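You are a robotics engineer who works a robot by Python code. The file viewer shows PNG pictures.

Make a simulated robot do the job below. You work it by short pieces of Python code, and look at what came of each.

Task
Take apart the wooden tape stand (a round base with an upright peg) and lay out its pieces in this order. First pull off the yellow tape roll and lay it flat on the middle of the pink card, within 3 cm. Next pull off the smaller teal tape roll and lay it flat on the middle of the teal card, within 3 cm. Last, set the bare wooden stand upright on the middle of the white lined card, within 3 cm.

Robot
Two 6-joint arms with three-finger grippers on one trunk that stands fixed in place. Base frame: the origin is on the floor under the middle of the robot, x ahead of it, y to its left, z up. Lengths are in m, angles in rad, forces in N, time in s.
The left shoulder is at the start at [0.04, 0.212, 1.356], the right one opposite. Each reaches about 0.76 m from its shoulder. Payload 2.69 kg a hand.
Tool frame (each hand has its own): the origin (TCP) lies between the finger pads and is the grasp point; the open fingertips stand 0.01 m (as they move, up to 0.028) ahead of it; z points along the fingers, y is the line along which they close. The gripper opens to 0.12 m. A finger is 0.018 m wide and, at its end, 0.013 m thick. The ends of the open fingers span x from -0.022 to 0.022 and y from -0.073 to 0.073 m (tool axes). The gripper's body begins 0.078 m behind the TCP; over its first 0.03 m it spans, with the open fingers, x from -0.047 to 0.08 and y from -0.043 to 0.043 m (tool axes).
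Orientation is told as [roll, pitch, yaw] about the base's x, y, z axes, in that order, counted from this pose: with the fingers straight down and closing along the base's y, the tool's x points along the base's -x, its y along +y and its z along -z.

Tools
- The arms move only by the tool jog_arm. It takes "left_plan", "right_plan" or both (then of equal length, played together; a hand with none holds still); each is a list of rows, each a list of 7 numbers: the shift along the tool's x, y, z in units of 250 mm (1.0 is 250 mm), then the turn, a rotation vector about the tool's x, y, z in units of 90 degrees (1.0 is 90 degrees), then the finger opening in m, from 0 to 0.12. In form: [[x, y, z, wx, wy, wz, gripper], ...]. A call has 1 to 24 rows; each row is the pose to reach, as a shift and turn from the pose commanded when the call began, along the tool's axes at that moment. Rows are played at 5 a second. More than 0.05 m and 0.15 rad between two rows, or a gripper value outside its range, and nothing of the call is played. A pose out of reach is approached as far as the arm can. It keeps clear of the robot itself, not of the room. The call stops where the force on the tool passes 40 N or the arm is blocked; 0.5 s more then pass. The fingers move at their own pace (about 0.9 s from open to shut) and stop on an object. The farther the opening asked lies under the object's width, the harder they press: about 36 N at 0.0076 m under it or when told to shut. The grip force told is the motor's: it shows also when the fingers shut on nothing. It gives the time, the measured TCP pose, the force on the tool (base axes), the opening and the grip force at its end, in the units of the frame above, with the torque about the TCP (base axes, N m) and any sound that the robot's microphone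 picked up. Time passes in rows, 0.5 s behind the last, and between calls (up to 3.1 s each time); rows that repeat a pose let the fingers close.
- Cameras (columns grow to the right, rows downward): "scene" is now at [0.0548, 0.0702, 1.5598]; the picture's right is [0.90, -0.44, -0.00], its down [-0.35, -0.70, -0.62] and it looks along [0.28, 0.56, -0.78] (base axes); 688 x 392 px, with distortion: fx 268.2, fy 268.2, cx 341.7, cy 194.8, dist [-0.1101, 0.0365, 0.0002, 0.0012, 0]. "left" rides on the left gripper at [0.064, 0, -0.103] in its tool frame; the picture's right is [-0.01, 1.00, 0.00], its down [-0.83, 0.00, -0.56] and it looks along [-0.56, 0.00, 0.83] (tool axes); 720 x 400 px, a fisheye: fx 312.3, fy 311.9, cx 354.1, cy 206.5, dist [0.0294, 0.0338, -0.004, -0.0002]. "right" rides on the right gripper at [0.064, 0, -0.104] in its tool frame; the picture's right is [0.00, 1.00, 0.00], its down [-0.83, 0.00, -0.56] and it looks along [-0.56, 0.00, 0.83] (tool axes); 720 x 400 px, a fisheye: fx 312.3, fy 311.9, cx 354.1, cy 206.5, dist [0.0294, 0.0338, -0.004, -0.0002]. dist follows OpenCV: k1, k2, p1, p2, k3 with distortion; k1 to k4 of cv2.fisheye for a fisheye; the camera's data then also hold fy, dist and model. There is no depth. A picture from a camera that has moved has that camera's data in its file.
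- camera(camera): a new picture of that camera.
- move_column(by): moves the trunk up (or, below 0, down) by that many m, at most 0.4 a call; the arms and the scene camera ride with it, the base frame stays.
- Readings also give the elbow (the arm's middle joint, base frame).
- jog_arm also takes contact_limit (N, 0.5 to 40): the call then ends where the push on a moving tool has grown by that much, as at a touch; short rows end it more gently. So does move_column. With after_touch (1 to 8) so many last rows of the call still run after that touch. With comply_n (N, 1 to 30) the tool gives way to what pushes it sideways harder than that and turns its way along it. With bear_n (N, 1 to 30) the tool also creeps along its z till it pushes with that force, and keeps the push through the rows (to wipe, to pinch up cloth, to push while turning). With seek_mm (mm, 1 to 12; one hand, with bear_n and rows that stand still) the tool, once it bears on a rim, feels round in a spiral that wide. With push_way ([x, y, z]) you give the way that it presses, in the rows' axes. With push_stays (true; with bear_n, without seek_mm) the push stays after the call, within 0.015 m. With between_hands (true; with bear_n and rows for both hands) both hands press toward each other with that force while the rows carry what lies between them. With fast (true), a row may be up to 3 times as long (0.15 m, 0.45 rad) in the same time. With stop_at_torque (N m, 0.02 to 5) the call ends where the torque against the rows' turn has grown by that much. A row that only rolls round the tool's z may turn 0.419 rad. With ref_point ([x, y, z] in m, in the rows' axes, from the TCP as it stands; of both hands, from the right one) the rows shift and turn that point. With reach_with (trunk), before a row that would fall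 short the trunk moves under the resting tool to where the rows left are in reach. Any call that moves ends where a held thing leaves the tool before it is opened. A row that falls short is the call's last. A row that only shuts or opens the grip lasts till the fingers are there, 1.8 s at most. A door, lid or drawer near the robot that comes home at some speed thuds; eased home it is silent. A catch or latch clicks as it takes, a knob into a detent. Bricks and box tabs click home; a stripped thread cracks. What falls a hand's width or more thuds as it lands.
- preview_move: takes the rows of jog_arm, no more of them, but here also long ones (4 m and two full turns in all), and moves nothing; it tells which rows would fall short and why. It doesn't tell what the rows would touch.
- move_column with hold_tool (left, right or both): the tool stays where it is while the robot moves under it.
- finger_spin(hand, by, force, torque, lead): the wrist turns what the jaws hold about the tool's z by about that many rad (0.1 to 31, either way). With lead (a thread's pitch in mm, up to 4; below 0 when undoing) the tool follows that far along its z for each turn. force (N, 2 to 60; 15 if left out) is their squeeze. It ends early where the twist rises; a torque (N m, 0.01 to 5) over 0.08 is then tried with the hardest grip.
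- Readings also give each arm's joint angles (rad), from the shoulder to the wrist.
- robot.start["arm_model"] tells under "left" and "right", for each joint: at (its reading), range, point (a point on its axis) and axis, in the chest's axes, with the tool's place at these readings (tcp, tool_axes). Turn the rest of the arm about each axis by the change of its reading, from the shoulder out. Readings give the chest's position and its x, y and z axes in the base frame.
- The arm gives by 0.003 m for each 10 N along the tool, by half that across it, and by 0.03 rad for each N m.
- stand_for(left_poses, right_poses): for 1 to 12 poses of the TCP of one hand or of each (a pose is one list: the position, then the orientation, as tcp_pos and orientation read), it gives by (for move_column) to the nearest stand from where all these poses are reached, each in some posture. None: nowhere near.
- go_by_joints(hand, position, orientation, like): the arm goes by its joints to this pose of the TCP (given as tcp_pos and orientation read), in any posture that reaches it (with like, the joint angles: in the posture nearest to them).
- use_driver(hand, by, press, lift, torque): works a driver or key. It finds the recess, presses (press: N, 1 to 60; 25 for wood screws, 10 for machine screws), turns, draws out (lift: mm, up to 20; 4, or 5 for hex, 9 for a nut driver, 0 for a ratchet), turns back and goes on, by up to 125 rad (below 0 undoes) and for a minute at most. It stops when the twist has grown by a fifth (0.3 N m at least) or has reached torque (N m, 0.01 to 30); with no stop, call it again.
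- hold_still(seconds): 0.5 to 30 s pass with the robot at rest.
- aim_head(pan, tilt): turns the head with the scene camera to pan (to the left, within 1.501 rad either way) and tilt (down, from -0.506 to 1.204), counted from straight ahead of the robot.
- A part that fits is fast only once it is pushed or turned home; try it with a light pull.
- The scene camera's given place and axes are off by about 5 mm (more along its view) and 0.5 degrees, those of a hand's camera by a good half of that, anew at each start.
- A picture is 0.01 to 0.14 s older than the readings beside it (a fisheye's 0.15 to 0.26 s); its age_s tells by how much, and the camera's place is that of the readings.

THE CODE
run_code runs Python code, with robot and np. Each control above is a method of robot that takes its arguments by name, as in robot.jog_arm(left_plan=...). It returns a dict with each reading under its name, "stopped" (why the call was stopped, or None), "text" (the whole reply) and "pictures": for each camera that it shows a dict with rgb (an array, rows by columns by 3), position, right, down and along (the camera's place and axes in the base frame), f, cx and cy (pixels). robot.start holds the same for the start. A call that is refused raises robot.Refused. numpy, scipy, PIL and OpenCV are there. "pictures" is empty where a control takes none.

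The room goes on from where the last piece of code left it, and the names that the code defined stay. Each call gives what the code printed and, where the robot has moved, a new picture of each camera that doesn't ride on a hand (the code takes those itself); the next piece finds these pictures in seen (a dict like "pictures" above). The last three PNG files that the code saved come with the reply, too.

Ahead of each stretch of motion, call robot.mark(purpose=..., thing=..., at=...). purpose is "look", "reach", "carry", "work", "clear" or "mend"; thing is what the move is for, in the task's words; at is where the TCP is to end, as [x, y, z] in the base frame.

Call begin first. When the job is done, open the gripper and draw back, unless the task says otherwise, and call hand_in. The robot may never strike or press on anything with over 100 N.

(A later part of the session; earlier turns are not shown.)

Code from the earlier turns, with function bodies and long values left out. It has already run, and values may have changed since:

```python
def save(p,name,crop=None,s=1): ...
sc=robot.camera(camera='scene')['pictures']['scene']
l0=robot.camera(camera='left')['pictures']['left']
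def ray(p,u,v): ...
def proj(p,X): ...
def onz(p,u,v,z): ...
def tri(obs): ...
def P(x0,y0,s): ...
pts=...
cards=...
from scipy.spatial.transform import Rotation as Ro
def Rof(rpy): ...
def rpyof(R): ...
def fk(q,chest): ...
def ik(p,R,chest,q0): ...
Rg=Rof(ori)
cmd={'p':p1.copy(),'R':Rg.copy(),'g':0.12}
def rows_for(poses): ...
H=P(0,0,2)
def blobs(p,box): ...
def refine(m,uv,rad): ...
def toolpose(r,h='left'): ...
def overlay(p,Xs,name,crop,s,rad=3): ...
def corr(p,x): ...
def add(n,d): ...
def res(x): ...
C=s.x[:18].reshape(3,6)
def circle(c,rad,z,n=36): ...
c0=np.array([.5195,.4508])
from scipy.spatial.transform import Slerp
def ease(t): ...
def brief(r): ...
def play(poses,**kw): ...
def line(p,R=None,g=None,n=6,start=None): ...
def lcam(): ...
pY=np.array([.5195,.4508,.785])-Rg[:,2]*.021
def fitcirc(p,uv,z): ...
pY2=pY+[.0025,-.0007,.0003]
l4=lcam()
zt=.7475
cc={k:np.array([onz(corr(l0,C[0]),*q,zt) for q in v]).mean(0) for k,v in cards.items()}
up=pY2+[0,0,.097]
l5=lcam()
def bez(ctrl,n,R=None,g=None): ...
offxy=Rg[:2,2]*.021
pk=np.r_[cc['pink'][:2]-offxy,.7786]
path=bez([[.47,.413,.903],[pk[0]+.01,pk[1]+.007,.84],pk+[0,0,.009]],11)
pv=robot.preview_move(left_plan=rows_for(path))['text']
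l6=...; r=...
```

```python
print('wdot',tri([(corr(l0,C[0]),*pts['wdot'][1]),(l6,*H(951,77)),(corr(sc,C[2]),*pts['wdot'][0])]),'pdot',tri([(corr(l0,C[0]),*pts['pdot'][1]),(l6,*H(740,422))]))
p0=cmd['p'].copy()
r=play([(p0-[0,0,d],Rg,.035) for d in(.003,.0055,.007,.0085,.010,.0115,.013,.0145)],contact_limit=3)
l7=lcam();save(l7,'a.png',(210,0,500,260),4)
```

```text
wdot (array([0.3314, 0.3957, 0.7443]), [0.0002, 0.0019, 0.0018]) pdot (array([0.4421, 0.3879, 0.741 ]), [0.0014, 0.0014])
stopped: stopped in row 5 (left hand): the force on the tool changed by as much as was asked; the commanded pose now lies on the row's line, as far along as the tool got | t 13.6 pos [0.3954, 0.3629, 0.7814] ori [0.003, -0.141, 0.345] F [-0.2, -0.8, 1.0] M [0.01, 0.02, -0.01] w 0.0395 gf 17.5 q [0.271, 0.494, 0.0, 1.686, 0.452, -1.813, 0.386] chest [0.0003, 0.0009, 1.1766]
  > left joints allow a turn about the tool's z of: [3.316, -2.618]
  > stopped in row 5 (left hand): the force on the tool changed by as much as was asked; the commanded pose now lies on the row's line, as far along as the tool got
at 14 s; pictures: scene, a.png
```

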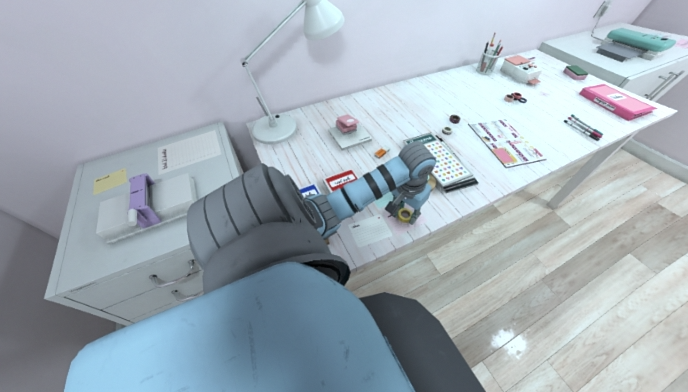

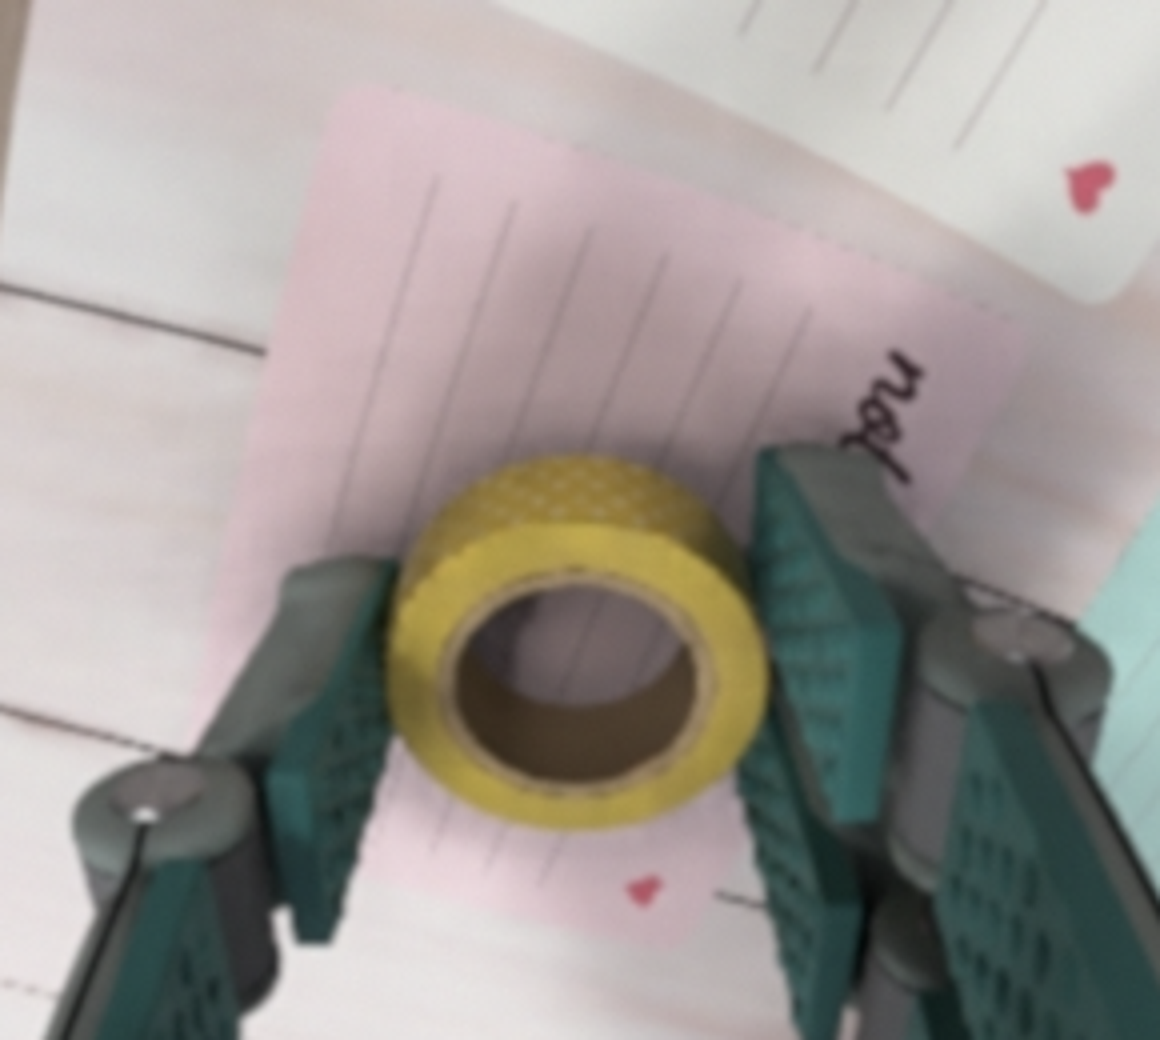

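```python
G=P(210,0,4)
l0c=corr(l0,C[0])
for z in(.742,.745,.748,.751):
    a=onz(l7,*G(1089,185),z);b=onz(l7,*G(644,890),z)
    a0=onz(l0c,*pts['wdot'][1],z);b0=onz(l0c,*pts['pdot'][1],z)
    A_,B_,C_=[onz(l7,*G(*q),z) for q in[(342,74),(1032,325),(673,957)]]
    print(z,np.linalg.norm(a-b).round(4),np.linalg.norm(a0-b0).round(4),np.linalg.norm(A_-B_).round(4),np.linalg.norm(C_-B_).round(4),(A_+C_)/2,a,a0)
top=[G(*q) for q in[(456,683),(698,685),(578,587),(577,781),(490,612),(666,615),(490,751),(664,753)]]
bot=[G(*q) for q in[(577,705),(520,692),(635,693),(485,665),(670,668)]]
for z in(.762,.765,.768): print('top',z,fitcirc(l7,top,z))
for z in(.747,.75,.753): print('bot',z,fitcirc(l7,bot,z),onz(l7,*bot[0],z),onz(l7,*G(578,455),z))
```

```text
0.742 0.1126 0.1089 0.0783 0.1077 [0.4012 0.3601 0.742 ] [0.3304 0.3974 0.742 ] [0.3319 0.3955 0.742 ]
0.745 0.11 0.1082 0.0765 0.1052 [0.3995 0.3595 0.745 ] [0.3303 0.396  0.745 ] [0.3314 0.3958 0.745 ]
0.748 0.1075 0.1075 0.0747 0.1027 [0.3977 0.359  0.748 ] [0.3302 0.3946 0.748 ] [0.3309 0.3961 0.748 ]
0.751 0.1049 0.1069 0.0729 0.1003 [0.396  0.3585 0.751 ] [0.33   0.3932 0.751 ] [0.3304 0.3965 0.751 ]
top 0.762 (array([0.3985, 0.3634, 0.0132]), np.float64(0.0003240901262269915))
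top 0.765 (array([0.3965, 0.3627, 0.0128]), np.float64(0.0003153777441673982))
top 0.768 (array([0.3945, 0.3619, 0.0125]), np.float64(0.00030666536210527395))
bot 0.747 (array([0.3977, 0.3635, 0.0138]), np.float64(2.6697362703963223e-05)) [0.4108 0.3678 0.747 ] [0.3787 0.3567 0.747 ]
bot 0.75 (array([0.396 , 0.3629, 0.0135]), np.float64(2.6064705679803776e-05)) [0.4088 0.3671 0.75  ] [0.3774 0.3562 0.75  ]
bot 0.753 (array([0.3942, 0.3622, 0.0132]), np.float64(2.5432048657507422e-05)) [0.4067 0.3663 0.753 ] [0.3761 0.3557 0.753 ]
at 14 s; pictures: none, as the robot has not moved
```

```python
cmd['p']=np.array([p0[0],p0[1],.7812]);cmd['R']=Rg
pT=np.array([pY2[0]-.0003,pY2[1]+.0002,.7955])
rise=cmd['p']+[0,0,.03]
sv=dict(cmd);cmd['p']=rise;cmd['g']=.056
path=bez([[.405,.385,.845],[.445,.428,.85],[pT[0]-.005,pT[1]-.002,.85],[pT[0],pT[1],.835],pT],13)
for p,R,g in path: print(p,(np.array([.522,.450,p[2]])-p)@R)
cmd.update(sv)
print(robot.preview_move(left_plan=rows_for([(rise,Rg,.056)]+path))['text'])
robot.mark(purpose='clear',thing='yellow tape roll',at=rise.tolist())
r=play([(cmd['p'].copy(),Rg,.056)]+line(rise,g=.056,n=3))
l8=lcam();save(l8,'a.png',None,2)
```

```text
[0.3962 0.3628 0.8134] [-0.1466  0.0389  0.0206]
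[0.3988 0.3679 0.8194] [-0.1424  0.035   0.02  ]
[0.4049 0.3768 0.8272] [-0.1337  0.0287  0.0188]
[0.4155 0.3887 0.8346] [-0.1199  0.0212  0.0168]
[0.4304 0.4019 0.8403] [-0.1015  0.0138  0.0143]
[0.4487 0.4151 0.8436] [-0.08    0.0077  0.0112]
[0.4688 0.4272 0.8442] [-0.0572  0.0033  0.008 ]
[0.489  0.4373 0.8414] [-0.035   0.0006  0.0049]
[0.5065 0.4448 0.8335] [-0.0162 -0.0004  0.0023]
[0.5163 0.4484 0.8197] [-0.0059 -0.0004  0.0008]
[0.5186 0.4492 0.8066] [-0.0034 -0.0004  0.0005]
[0.5189 0.4493 0.7983] [-0.0031 -0.0004  0.0004]
[0.519  0.4493 0.7955] [-0.0031 -0.0004  0.0004]
every row is in reach
stopped: None | t 15.0 pos [0.3956, 0.3606, 0.8102] ori [0.003, -0.142, 0.345] F [-0.3, 0.5, -0.1] M [-0.01, -0.02, -0.01] w 0.0561 gf 0.0 q [0.304, 0.522, 0.0, 1.761, 0.492, -1.911, 0.424] chest [0.0003, 0.0009, 1.1766]
  > left joints allow a turn about the tool's z of: [3.316, -2.443]
at 15 s; pictures: scene, a.png
```

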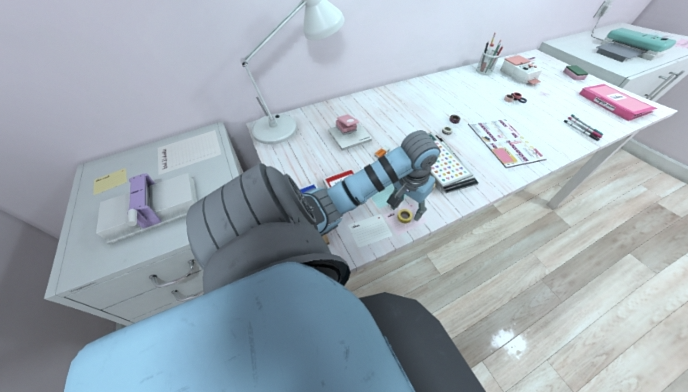

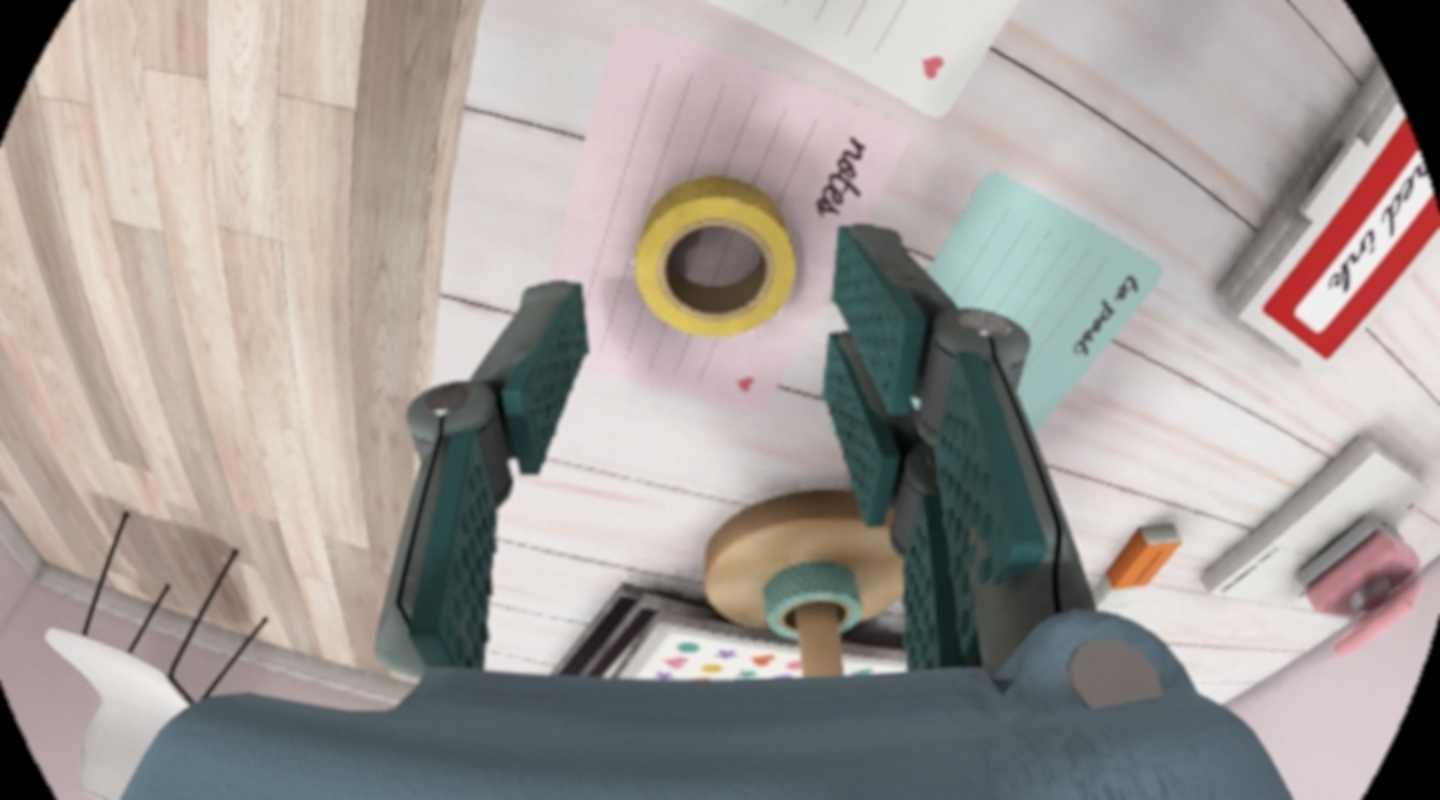

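```python
print('teal top',tri([(l5,*H(709,160)),(l8,*H(813,613))]))
robot.mark(purpose='reach',thing='teal tape roll',at=pT.tolist())
r=play(path)
l9=lcam();rd9=r
save(l9,'a.png',(210,30,500,260),5)
```

```text
teal top (array([0.5188, 0.4488, 0.7777]), [0.0013, 0.0013])
stopped: None | t 18.1 pos [0.5194, 0.4494, 0.7949] ori [0.003, -0.141, 0.345] F [-0.4, 0.2, 0.0] M [0.06, -0.02, -0.01] w 0.0561 gf 0.1 q [0.986, 0.452, 0.0, 0.475, 0.248, -1.372, -0.056] chest [0.0005, 0.001, 1.1766]
  > left joints allow a turn about the tool's z of: [2.967, -2.967]
at 18 s; pictures: scene, a.png
```

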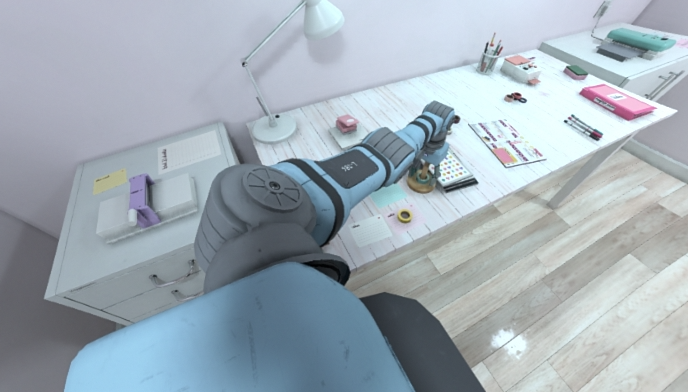

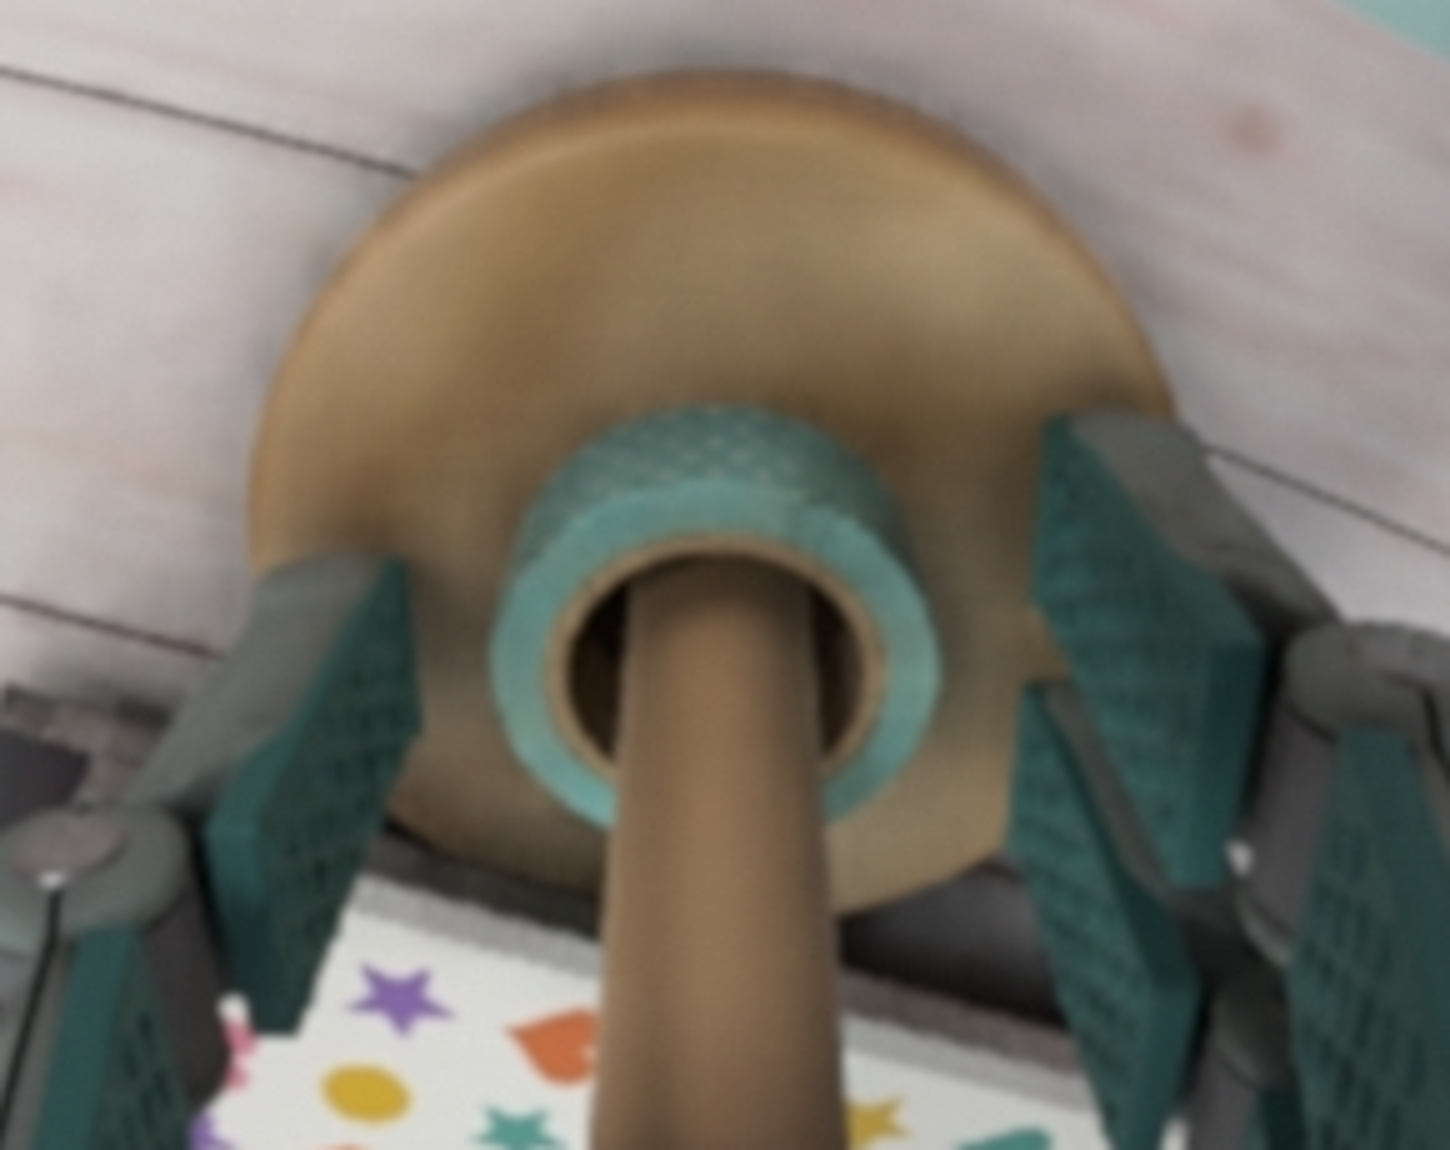

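```python
r=play([(pT,Rg,.033)])
l10=lcam();save(l10,'a.png',(210,30,500,260),4)
if r['left_grasp_force']>8 and r['left_gripper_width']>.035 and abs(r['left_contact_force'][2])<4:
    up=pT+[0,0,.111]
    robot.mark(purpose='work',thing='teal tape roll',at=up.tolist())
    r=play(line(up,n=9))
    l11=lcam();save(l11,'b.png',None,2)
```

```text
stopped: None | t 19.3 pos [0.5194, 0.4496, 0.7948] ori [0.003, -0.139, 0.345] F [0.9, 0.4, 0.7] M [0.01, 0.03, -0.01] w 0.0375 gf 17.5 q [0.995, 0.452, 0.0, 0.459, 0.244, -1.365, -0.058] chest [0.0002, 0.0009, 1.1766]
  > left joints allow a turn about the tool's z of: [2.967, -2.967]
stopped: stopped in row 7 (left hand): the held thing left the tool; the commanded pose is now the measured one | t 20.9 pos [0.518, 0.4495, 0.8907] ori [0.004, -0.147, 0.347] F [0.1, 1.1, 0.2] M [-0.02, 0.05, 0.0] w 0.0387 gf 3.4 q [0.988, 0.504, 0.0, 0.859, 0.281, -1.745, 0.009] chest [0.0002, 0.0009, 1.1766]
  > left joints allow a turn about the tool's z of: [2.967, -2.967]
  > stopped in row 7 (left hand): the held thing left the tool; the commanded pose is now the measured one
at 21 s; pictures: scene, a.png, b.png
```

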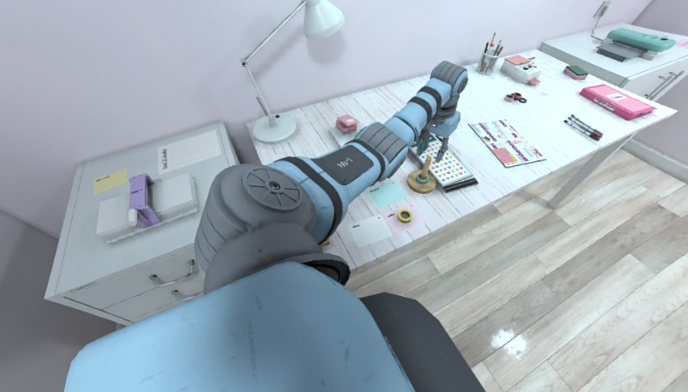

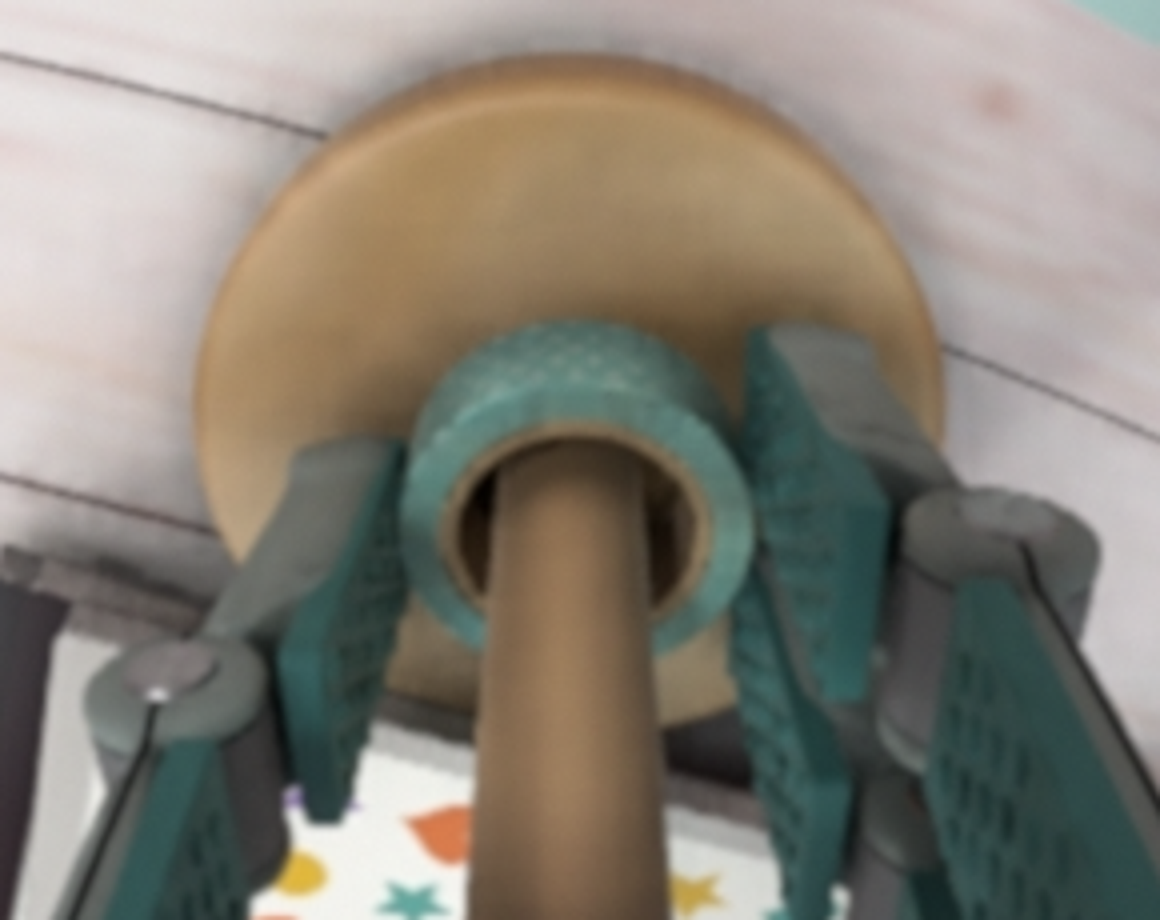

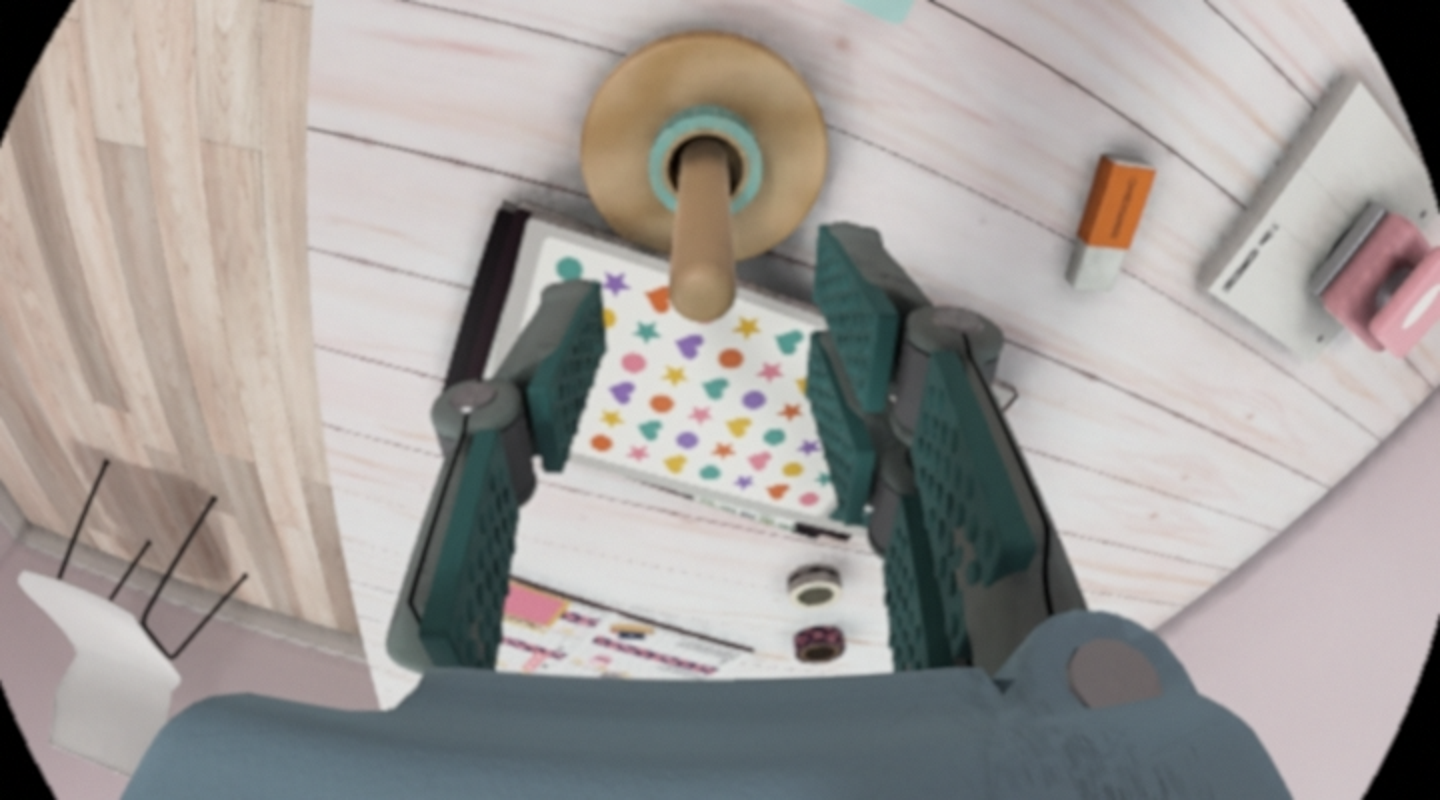

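```python
rr=robot.camera(camera='left');print(rr['text'])
l12=corr(rr['pictures']['left'],C[0])
save(l12,'a.png',None,2)
overlay(l12,np.vstack([circle(c0,.0193,.7755),circle(c0,.0127,.7755),circle(c0,.045,.758,60)]),'b.png',(280,0,430,170),6,2)
```

```text
taken
at 21 s; pictures: a.png, b.png
```

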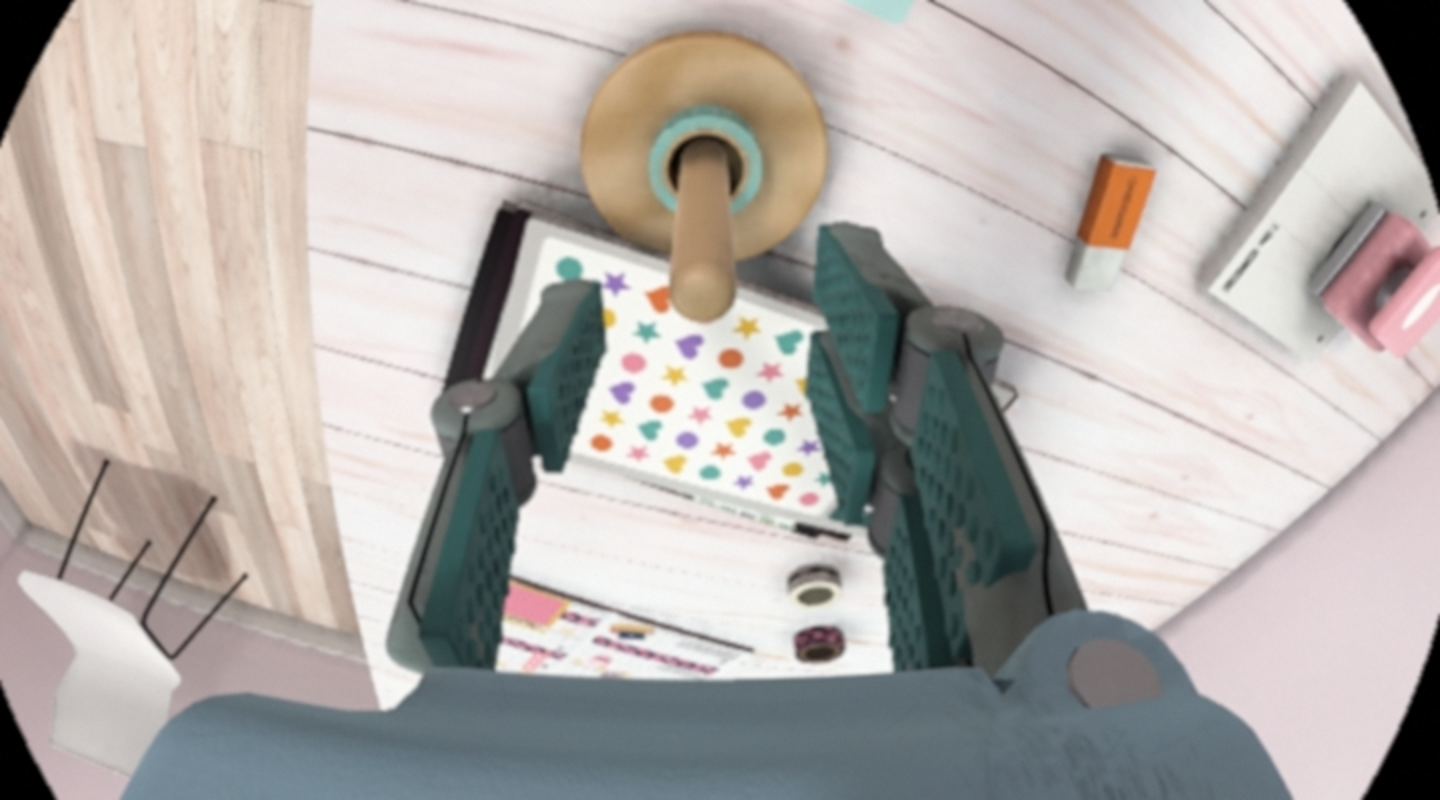

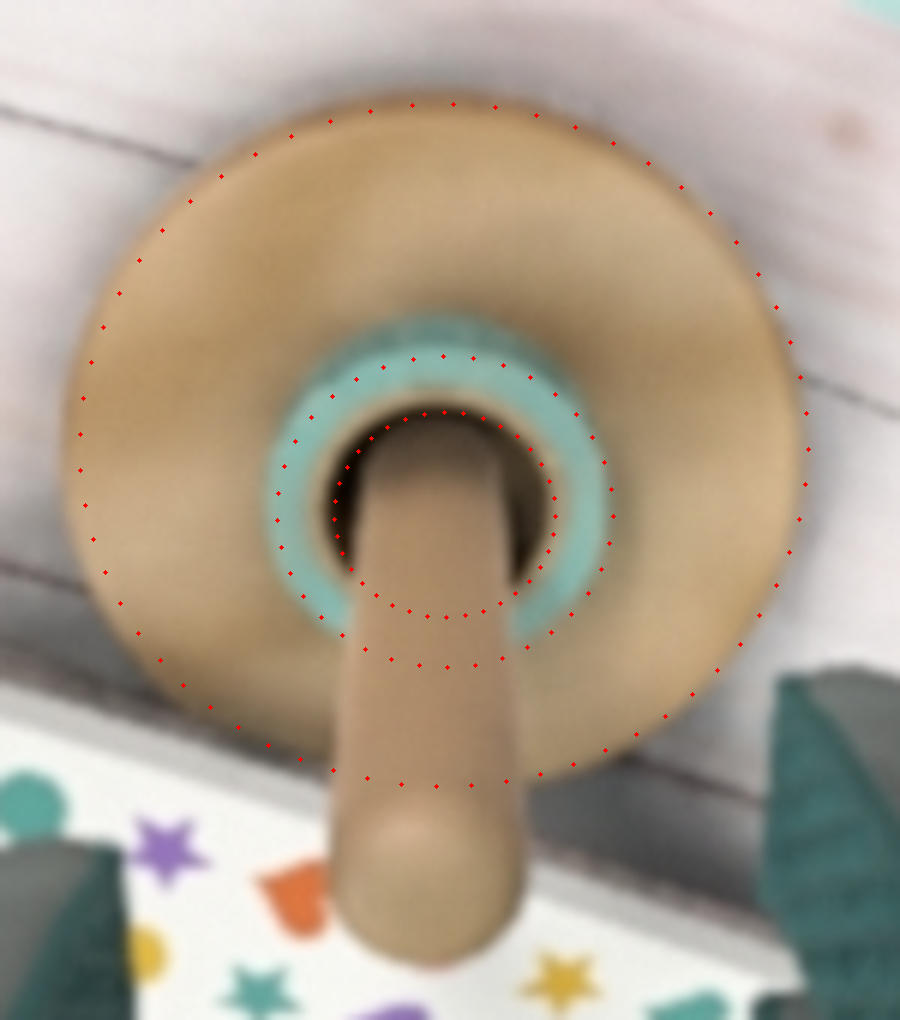

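```python
pT2=pT+[0,-.0003,-.0013]
robot.mark(purpose='mend',thing='teal tape roll',at=pT2.tolist())
r=play(line(pT2,R=Rg,g=.056,n=8))
l13=lcam();save(l13,'a.png',(210,30,500,260),5)
```

```text
stopped: None | t 23.0 pos [0.5184, 0.4492, 0.7944] ori [-0.002, -0.138, 0.348] F [0.8, 0.4, 0.4] M [0.03, 0.01, -0.03] w 0.0563 gf 0.1 q [0.972, 0.454, 0.0, 0.497, 0.258, -1.381, -0.051] chest [0.0003, 0.001, 1.1766]
  > left joints allow a turn about the tool's z of: [2.967, -2.967]
at 23 s; pictures: scene, a.png
```

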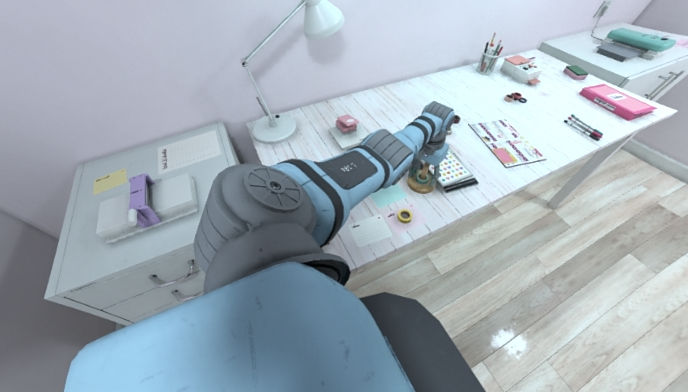

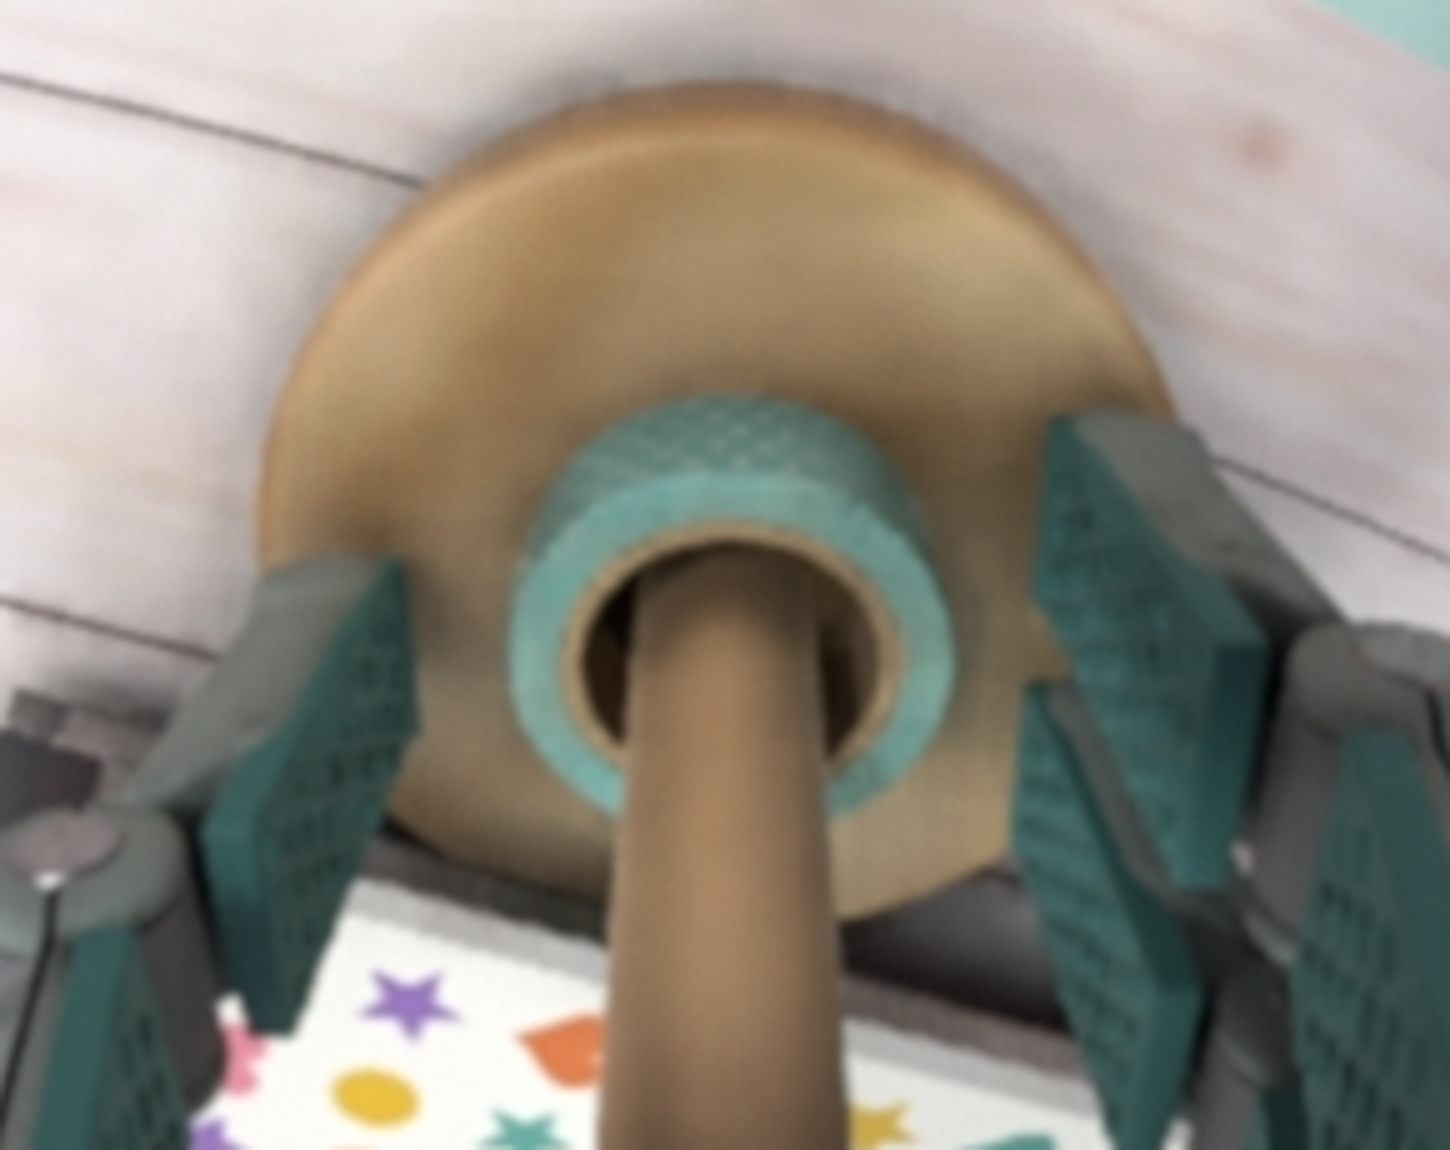

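```python
r=play([(pT2,Rg,.030)])
l14=lcam();save(l14,'a.png',(210,30,500,260),4)
if r['left_grasp_force']>15 and r['left_gripper_width']>.034 and abs(r['left_contact_force'][2])<6:
    up=pT2+[.001,0,.112]
    robot.mark(purpose='work',thing='teal tape roll',at=up.tolist())
    r=play(line(up,n=11))
    l15=lcam();save(l15,'b.png',None,2)
```

```text
stopped: None | t 23.5 pos [0.5196, 0.4497, 0.795] ori [0.002, -0.14, 0.344] F [-0.1, 0.9, 2.7] M [0.08, 0.04, -0.04] w 0.0375 gf 23.4 q [0.977, 0.454, 0.0, 0.492, 0.253, -1.379, -0.051] chest [-0.0001, 0.0008, 1.1766]
  > left joints allow a turn about the tool's z of: [2.967, -2.967]
stopped: None | t 26.1 pos [0.5203, 0.4488, 0.9068] ori [0.0, -0.136, 0.348] F [-0.2, -0.6, -0.2] M [-0.01, 0.01, 0.01] w 0.0375 gf 35.1 q [1.033, 0.503, 0.0, 0.843, 0.269, -1.782, 0.0] chest [0.0004, 0.0011, 1.1766]
  > left joints allow a turn about the tool's z of: [2.967, -2.967]
at 26 s; pictures: scene, a.png, b.png
```

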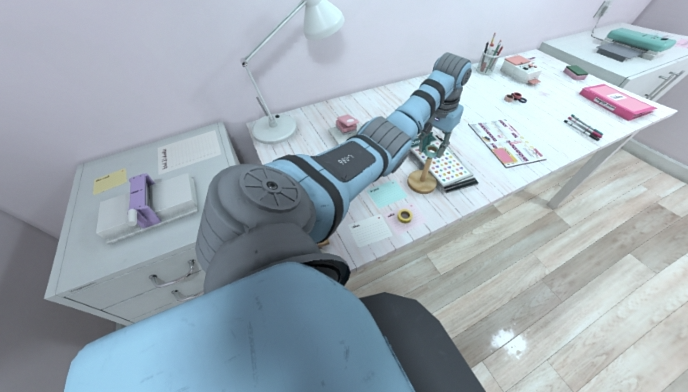

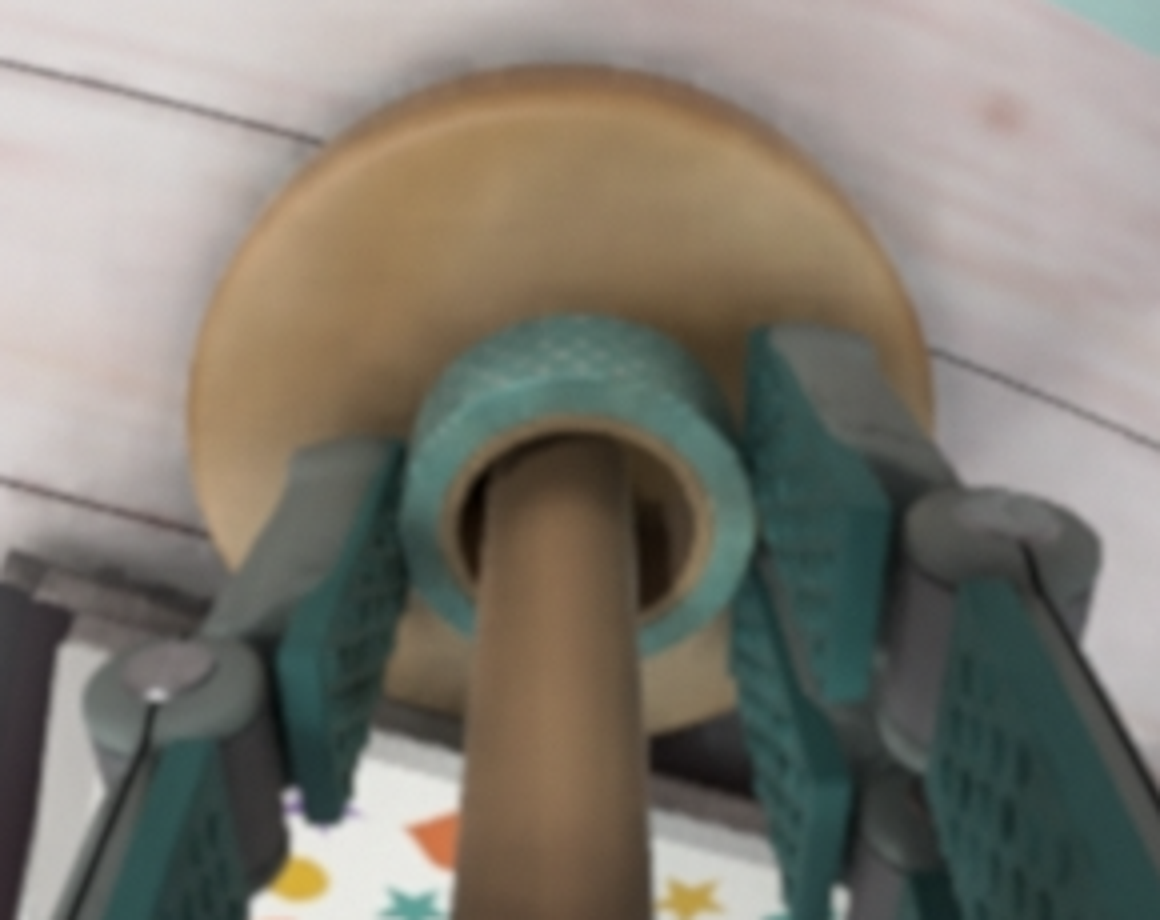

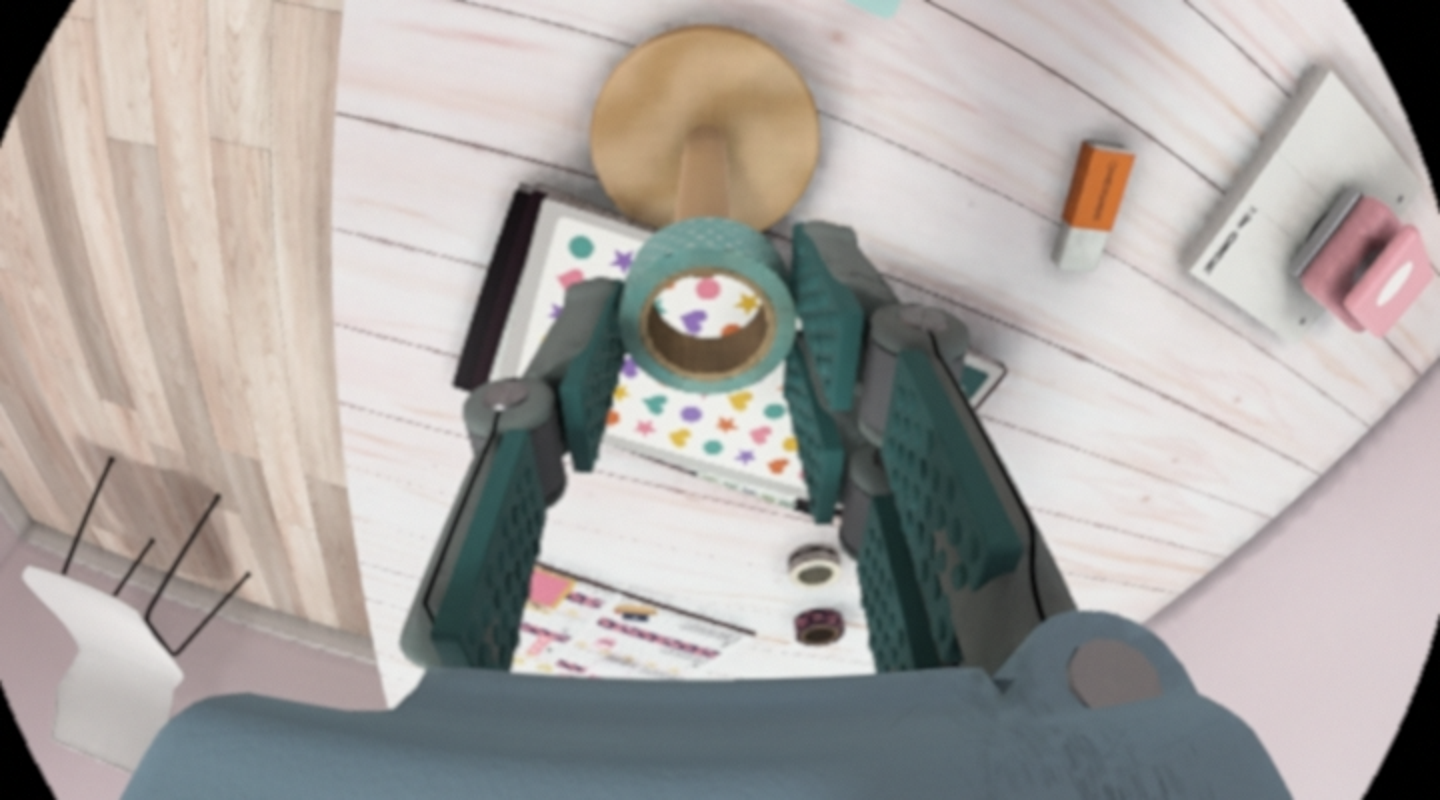

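```python
tc=np.r_[cc['teal'][:2]-offxy+[.001,-.0015],.7835]
path=bez([[.455,.455,.907],[tc[0]+.008,tc[1],.86],tc+[0,0,.007]],10)
print(np.array([p[0] for p in path]))
pv=robot.preview_move(left_plan=rows_for(path))['text'];print(pv)
if 'every row' in pv:
    robot.mark(purpose='carry',thing='teal tape roll',at=tc.tolist())
    r=play(path)
    if not r['stopped'] and r['left_grasp_force']>15:
        p0=cmd['p'].copy()
        r=play([(p0-[0,0,d],Rg,.030) for d in(.003,.005,.0065,.008,.0095,.011,.0125)],contact_limit=3)
    l16=lcam();save(l16,'a.png',None,2)
```

```text
[[0.5154 0.4494 0.9062]
 [0.5022 0.4506 0.9052]
 [0.4822 0.4525 0.9009]
 [0.4584 0.4546 0.8906]
 [0.4355 0.4567 0.8733]
 [0.4175 0.4582 0.851 ]
 [0.4058 0.4591 0.8278]
 [0.3998 0.4595 0.8081]
 [0.3973 0.4596 0.795 ]
 [0.3968 0.4596 0.7905]]
every row is in reach
stopped: None | t 28.5 pos [0.3988, 0.4627, 0.7909] ori [-0.002, -0.136, 0.348] F [0.1, 0.1, 0.4] M [0.02, 0.01, 0.0] w 0.0375 gf 35.1 q [0.326, 0.737, 0.0, 1.414, 0.679, -1.646, 0.236] chest [0.0004, 0.001, 1.1766]
  > left joints allow a turn about the tool's z of: [3.142, -2.618]
stopped: stopped in row 7 (left hand): the force on the tool changed by as much as was asked; the commanded pose now lies on the row's line, as far along as the tool got | t 30.5 pos [0.3989, 0.4602, 0.7813] ori [0.0, -0.136, 0.348] F [-0.5, -0.8, 0.5] M [0.03, -0.01, -0.04] w 0.0375 gf 35.2 q [0.319, 0.721, 0.0, 1.395, 0.663, -1.623, 0.227] chest [0.0003, 0.0009, 1.1766]
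  > left joints allow a turn about the tool's z of: [3.142, -2.618]
  > stopped in row 7 (left hand): the force on the tool changed by as much as was asked; the commanded pose now lies on the row's line, as far along as the tool got
at 31 s; pictures: scene, a.png
```

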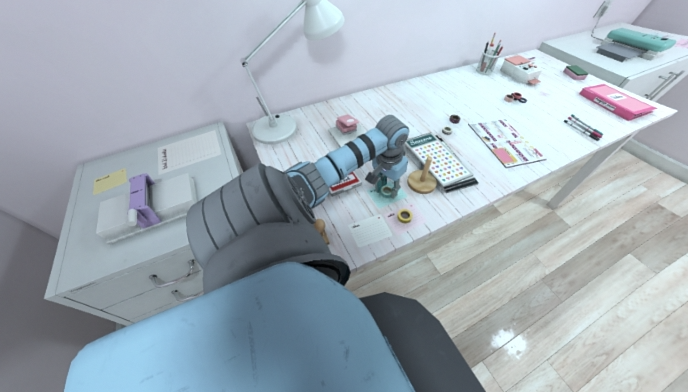

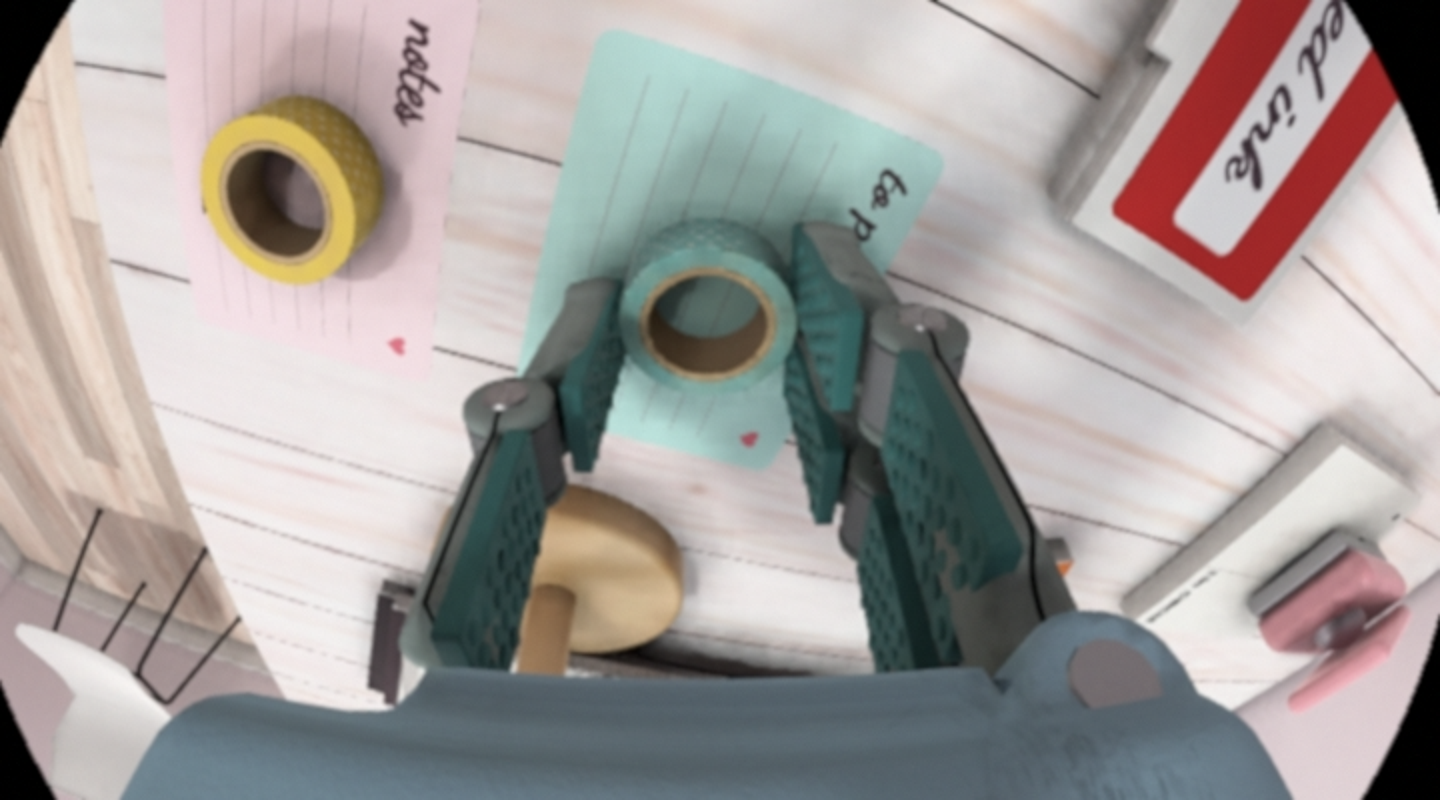

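```python
cmd['p']=np.array([p0[0],p0[1],.7812]);cmd['R']=Rg
pP=np.array([.521,.450,.830])-Rg[:,2]*.012
rise=cmd['p']+[0,0,.03]
sv=dict(cmd);cmd['p']=rise;cmd['g']=.056
path=bez([[.41,.445,.845],[.455,.426,.842],[.49,.4387,.842],pP],10)
path=[(p,R,.056 if i<7 else .036) for i,(p,R,g) in enumerate(path)]
for p,R,g in path: print(p,(np.array([.521,.450,p[2]])-p)@R,g)
cmd.update(sv)
wh=np.r_[cc['white'][:2]-Rg[:2,2]*.012,pP[2]]
pv=robot.preview_move(left_plan=rows_for([(rise,Rg,.056)]+path+[(pP+(wh-pP)*t+[0,0,.045],Rg,.01) for t in np.linspace(0,1,9)]+[(wh,Rg,.01)]))['text'];print(pv)
robot.mark(purpose='clear',thing='teal tape roll',at=rise.tolist())
r=play([(cmd['p'].copy(),Rg,.056)]+line(rise,g=.056,n=3))
l17=lcam();save(l17,'a.png',None,2)
```

```text
[0.398  0.4583 0.8141] [-0.1116 -0.0499  0.0157] 0.056
[0.4029 0.4543 0.8216] [-0.1084 -0.0444  0.0152] 0.056
[0.4137 0.4479 0.8306] [-0.1006 -0.0348  0.0141] 0.056
[0.4306 0.4415 0.8373] [-0.087  -0.0229  0.0122] 0.056
[0.4515 0.4376 0.8407] [-0.0689 -0.0121  0.0097] 0.056
[0.4729 0.4376 0.8418] [-0.0489 -0.0048  0.0069] 0.056
[0.4921 0.4407 0.842 ] [-0.03   -0.0012  0.0042] 0.056
[0.5069 0.445  0.8419] [-0.0148 -0.0001  0.0021] 0.036
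[0.5162 0.4483 0.8419] [-0.005  -0.      0.0007] 0.036
[0.5194 0.4494 0.8419] [-0.0017 -0.      0.0002] 0.036
every row is in reach
stopped: None | t 32.1 pos [0.3975, 0.4619, 0.8114] ori [0.0, -0.137, 0.347] F [0.7, -0.7, -0.4] M [-0.04, 0.03, 0.01] w 0.0556 gf 0.0 q [0.332, 0.77, 0.0, 1.477, 0.714, -1.7, 0.272] chest [0.0004, 0.001, 1.1766]
  > left joints allow a turn about the tool's z of: [3.142, -2.618]
at 32 s; pictures: scene, a.png
```

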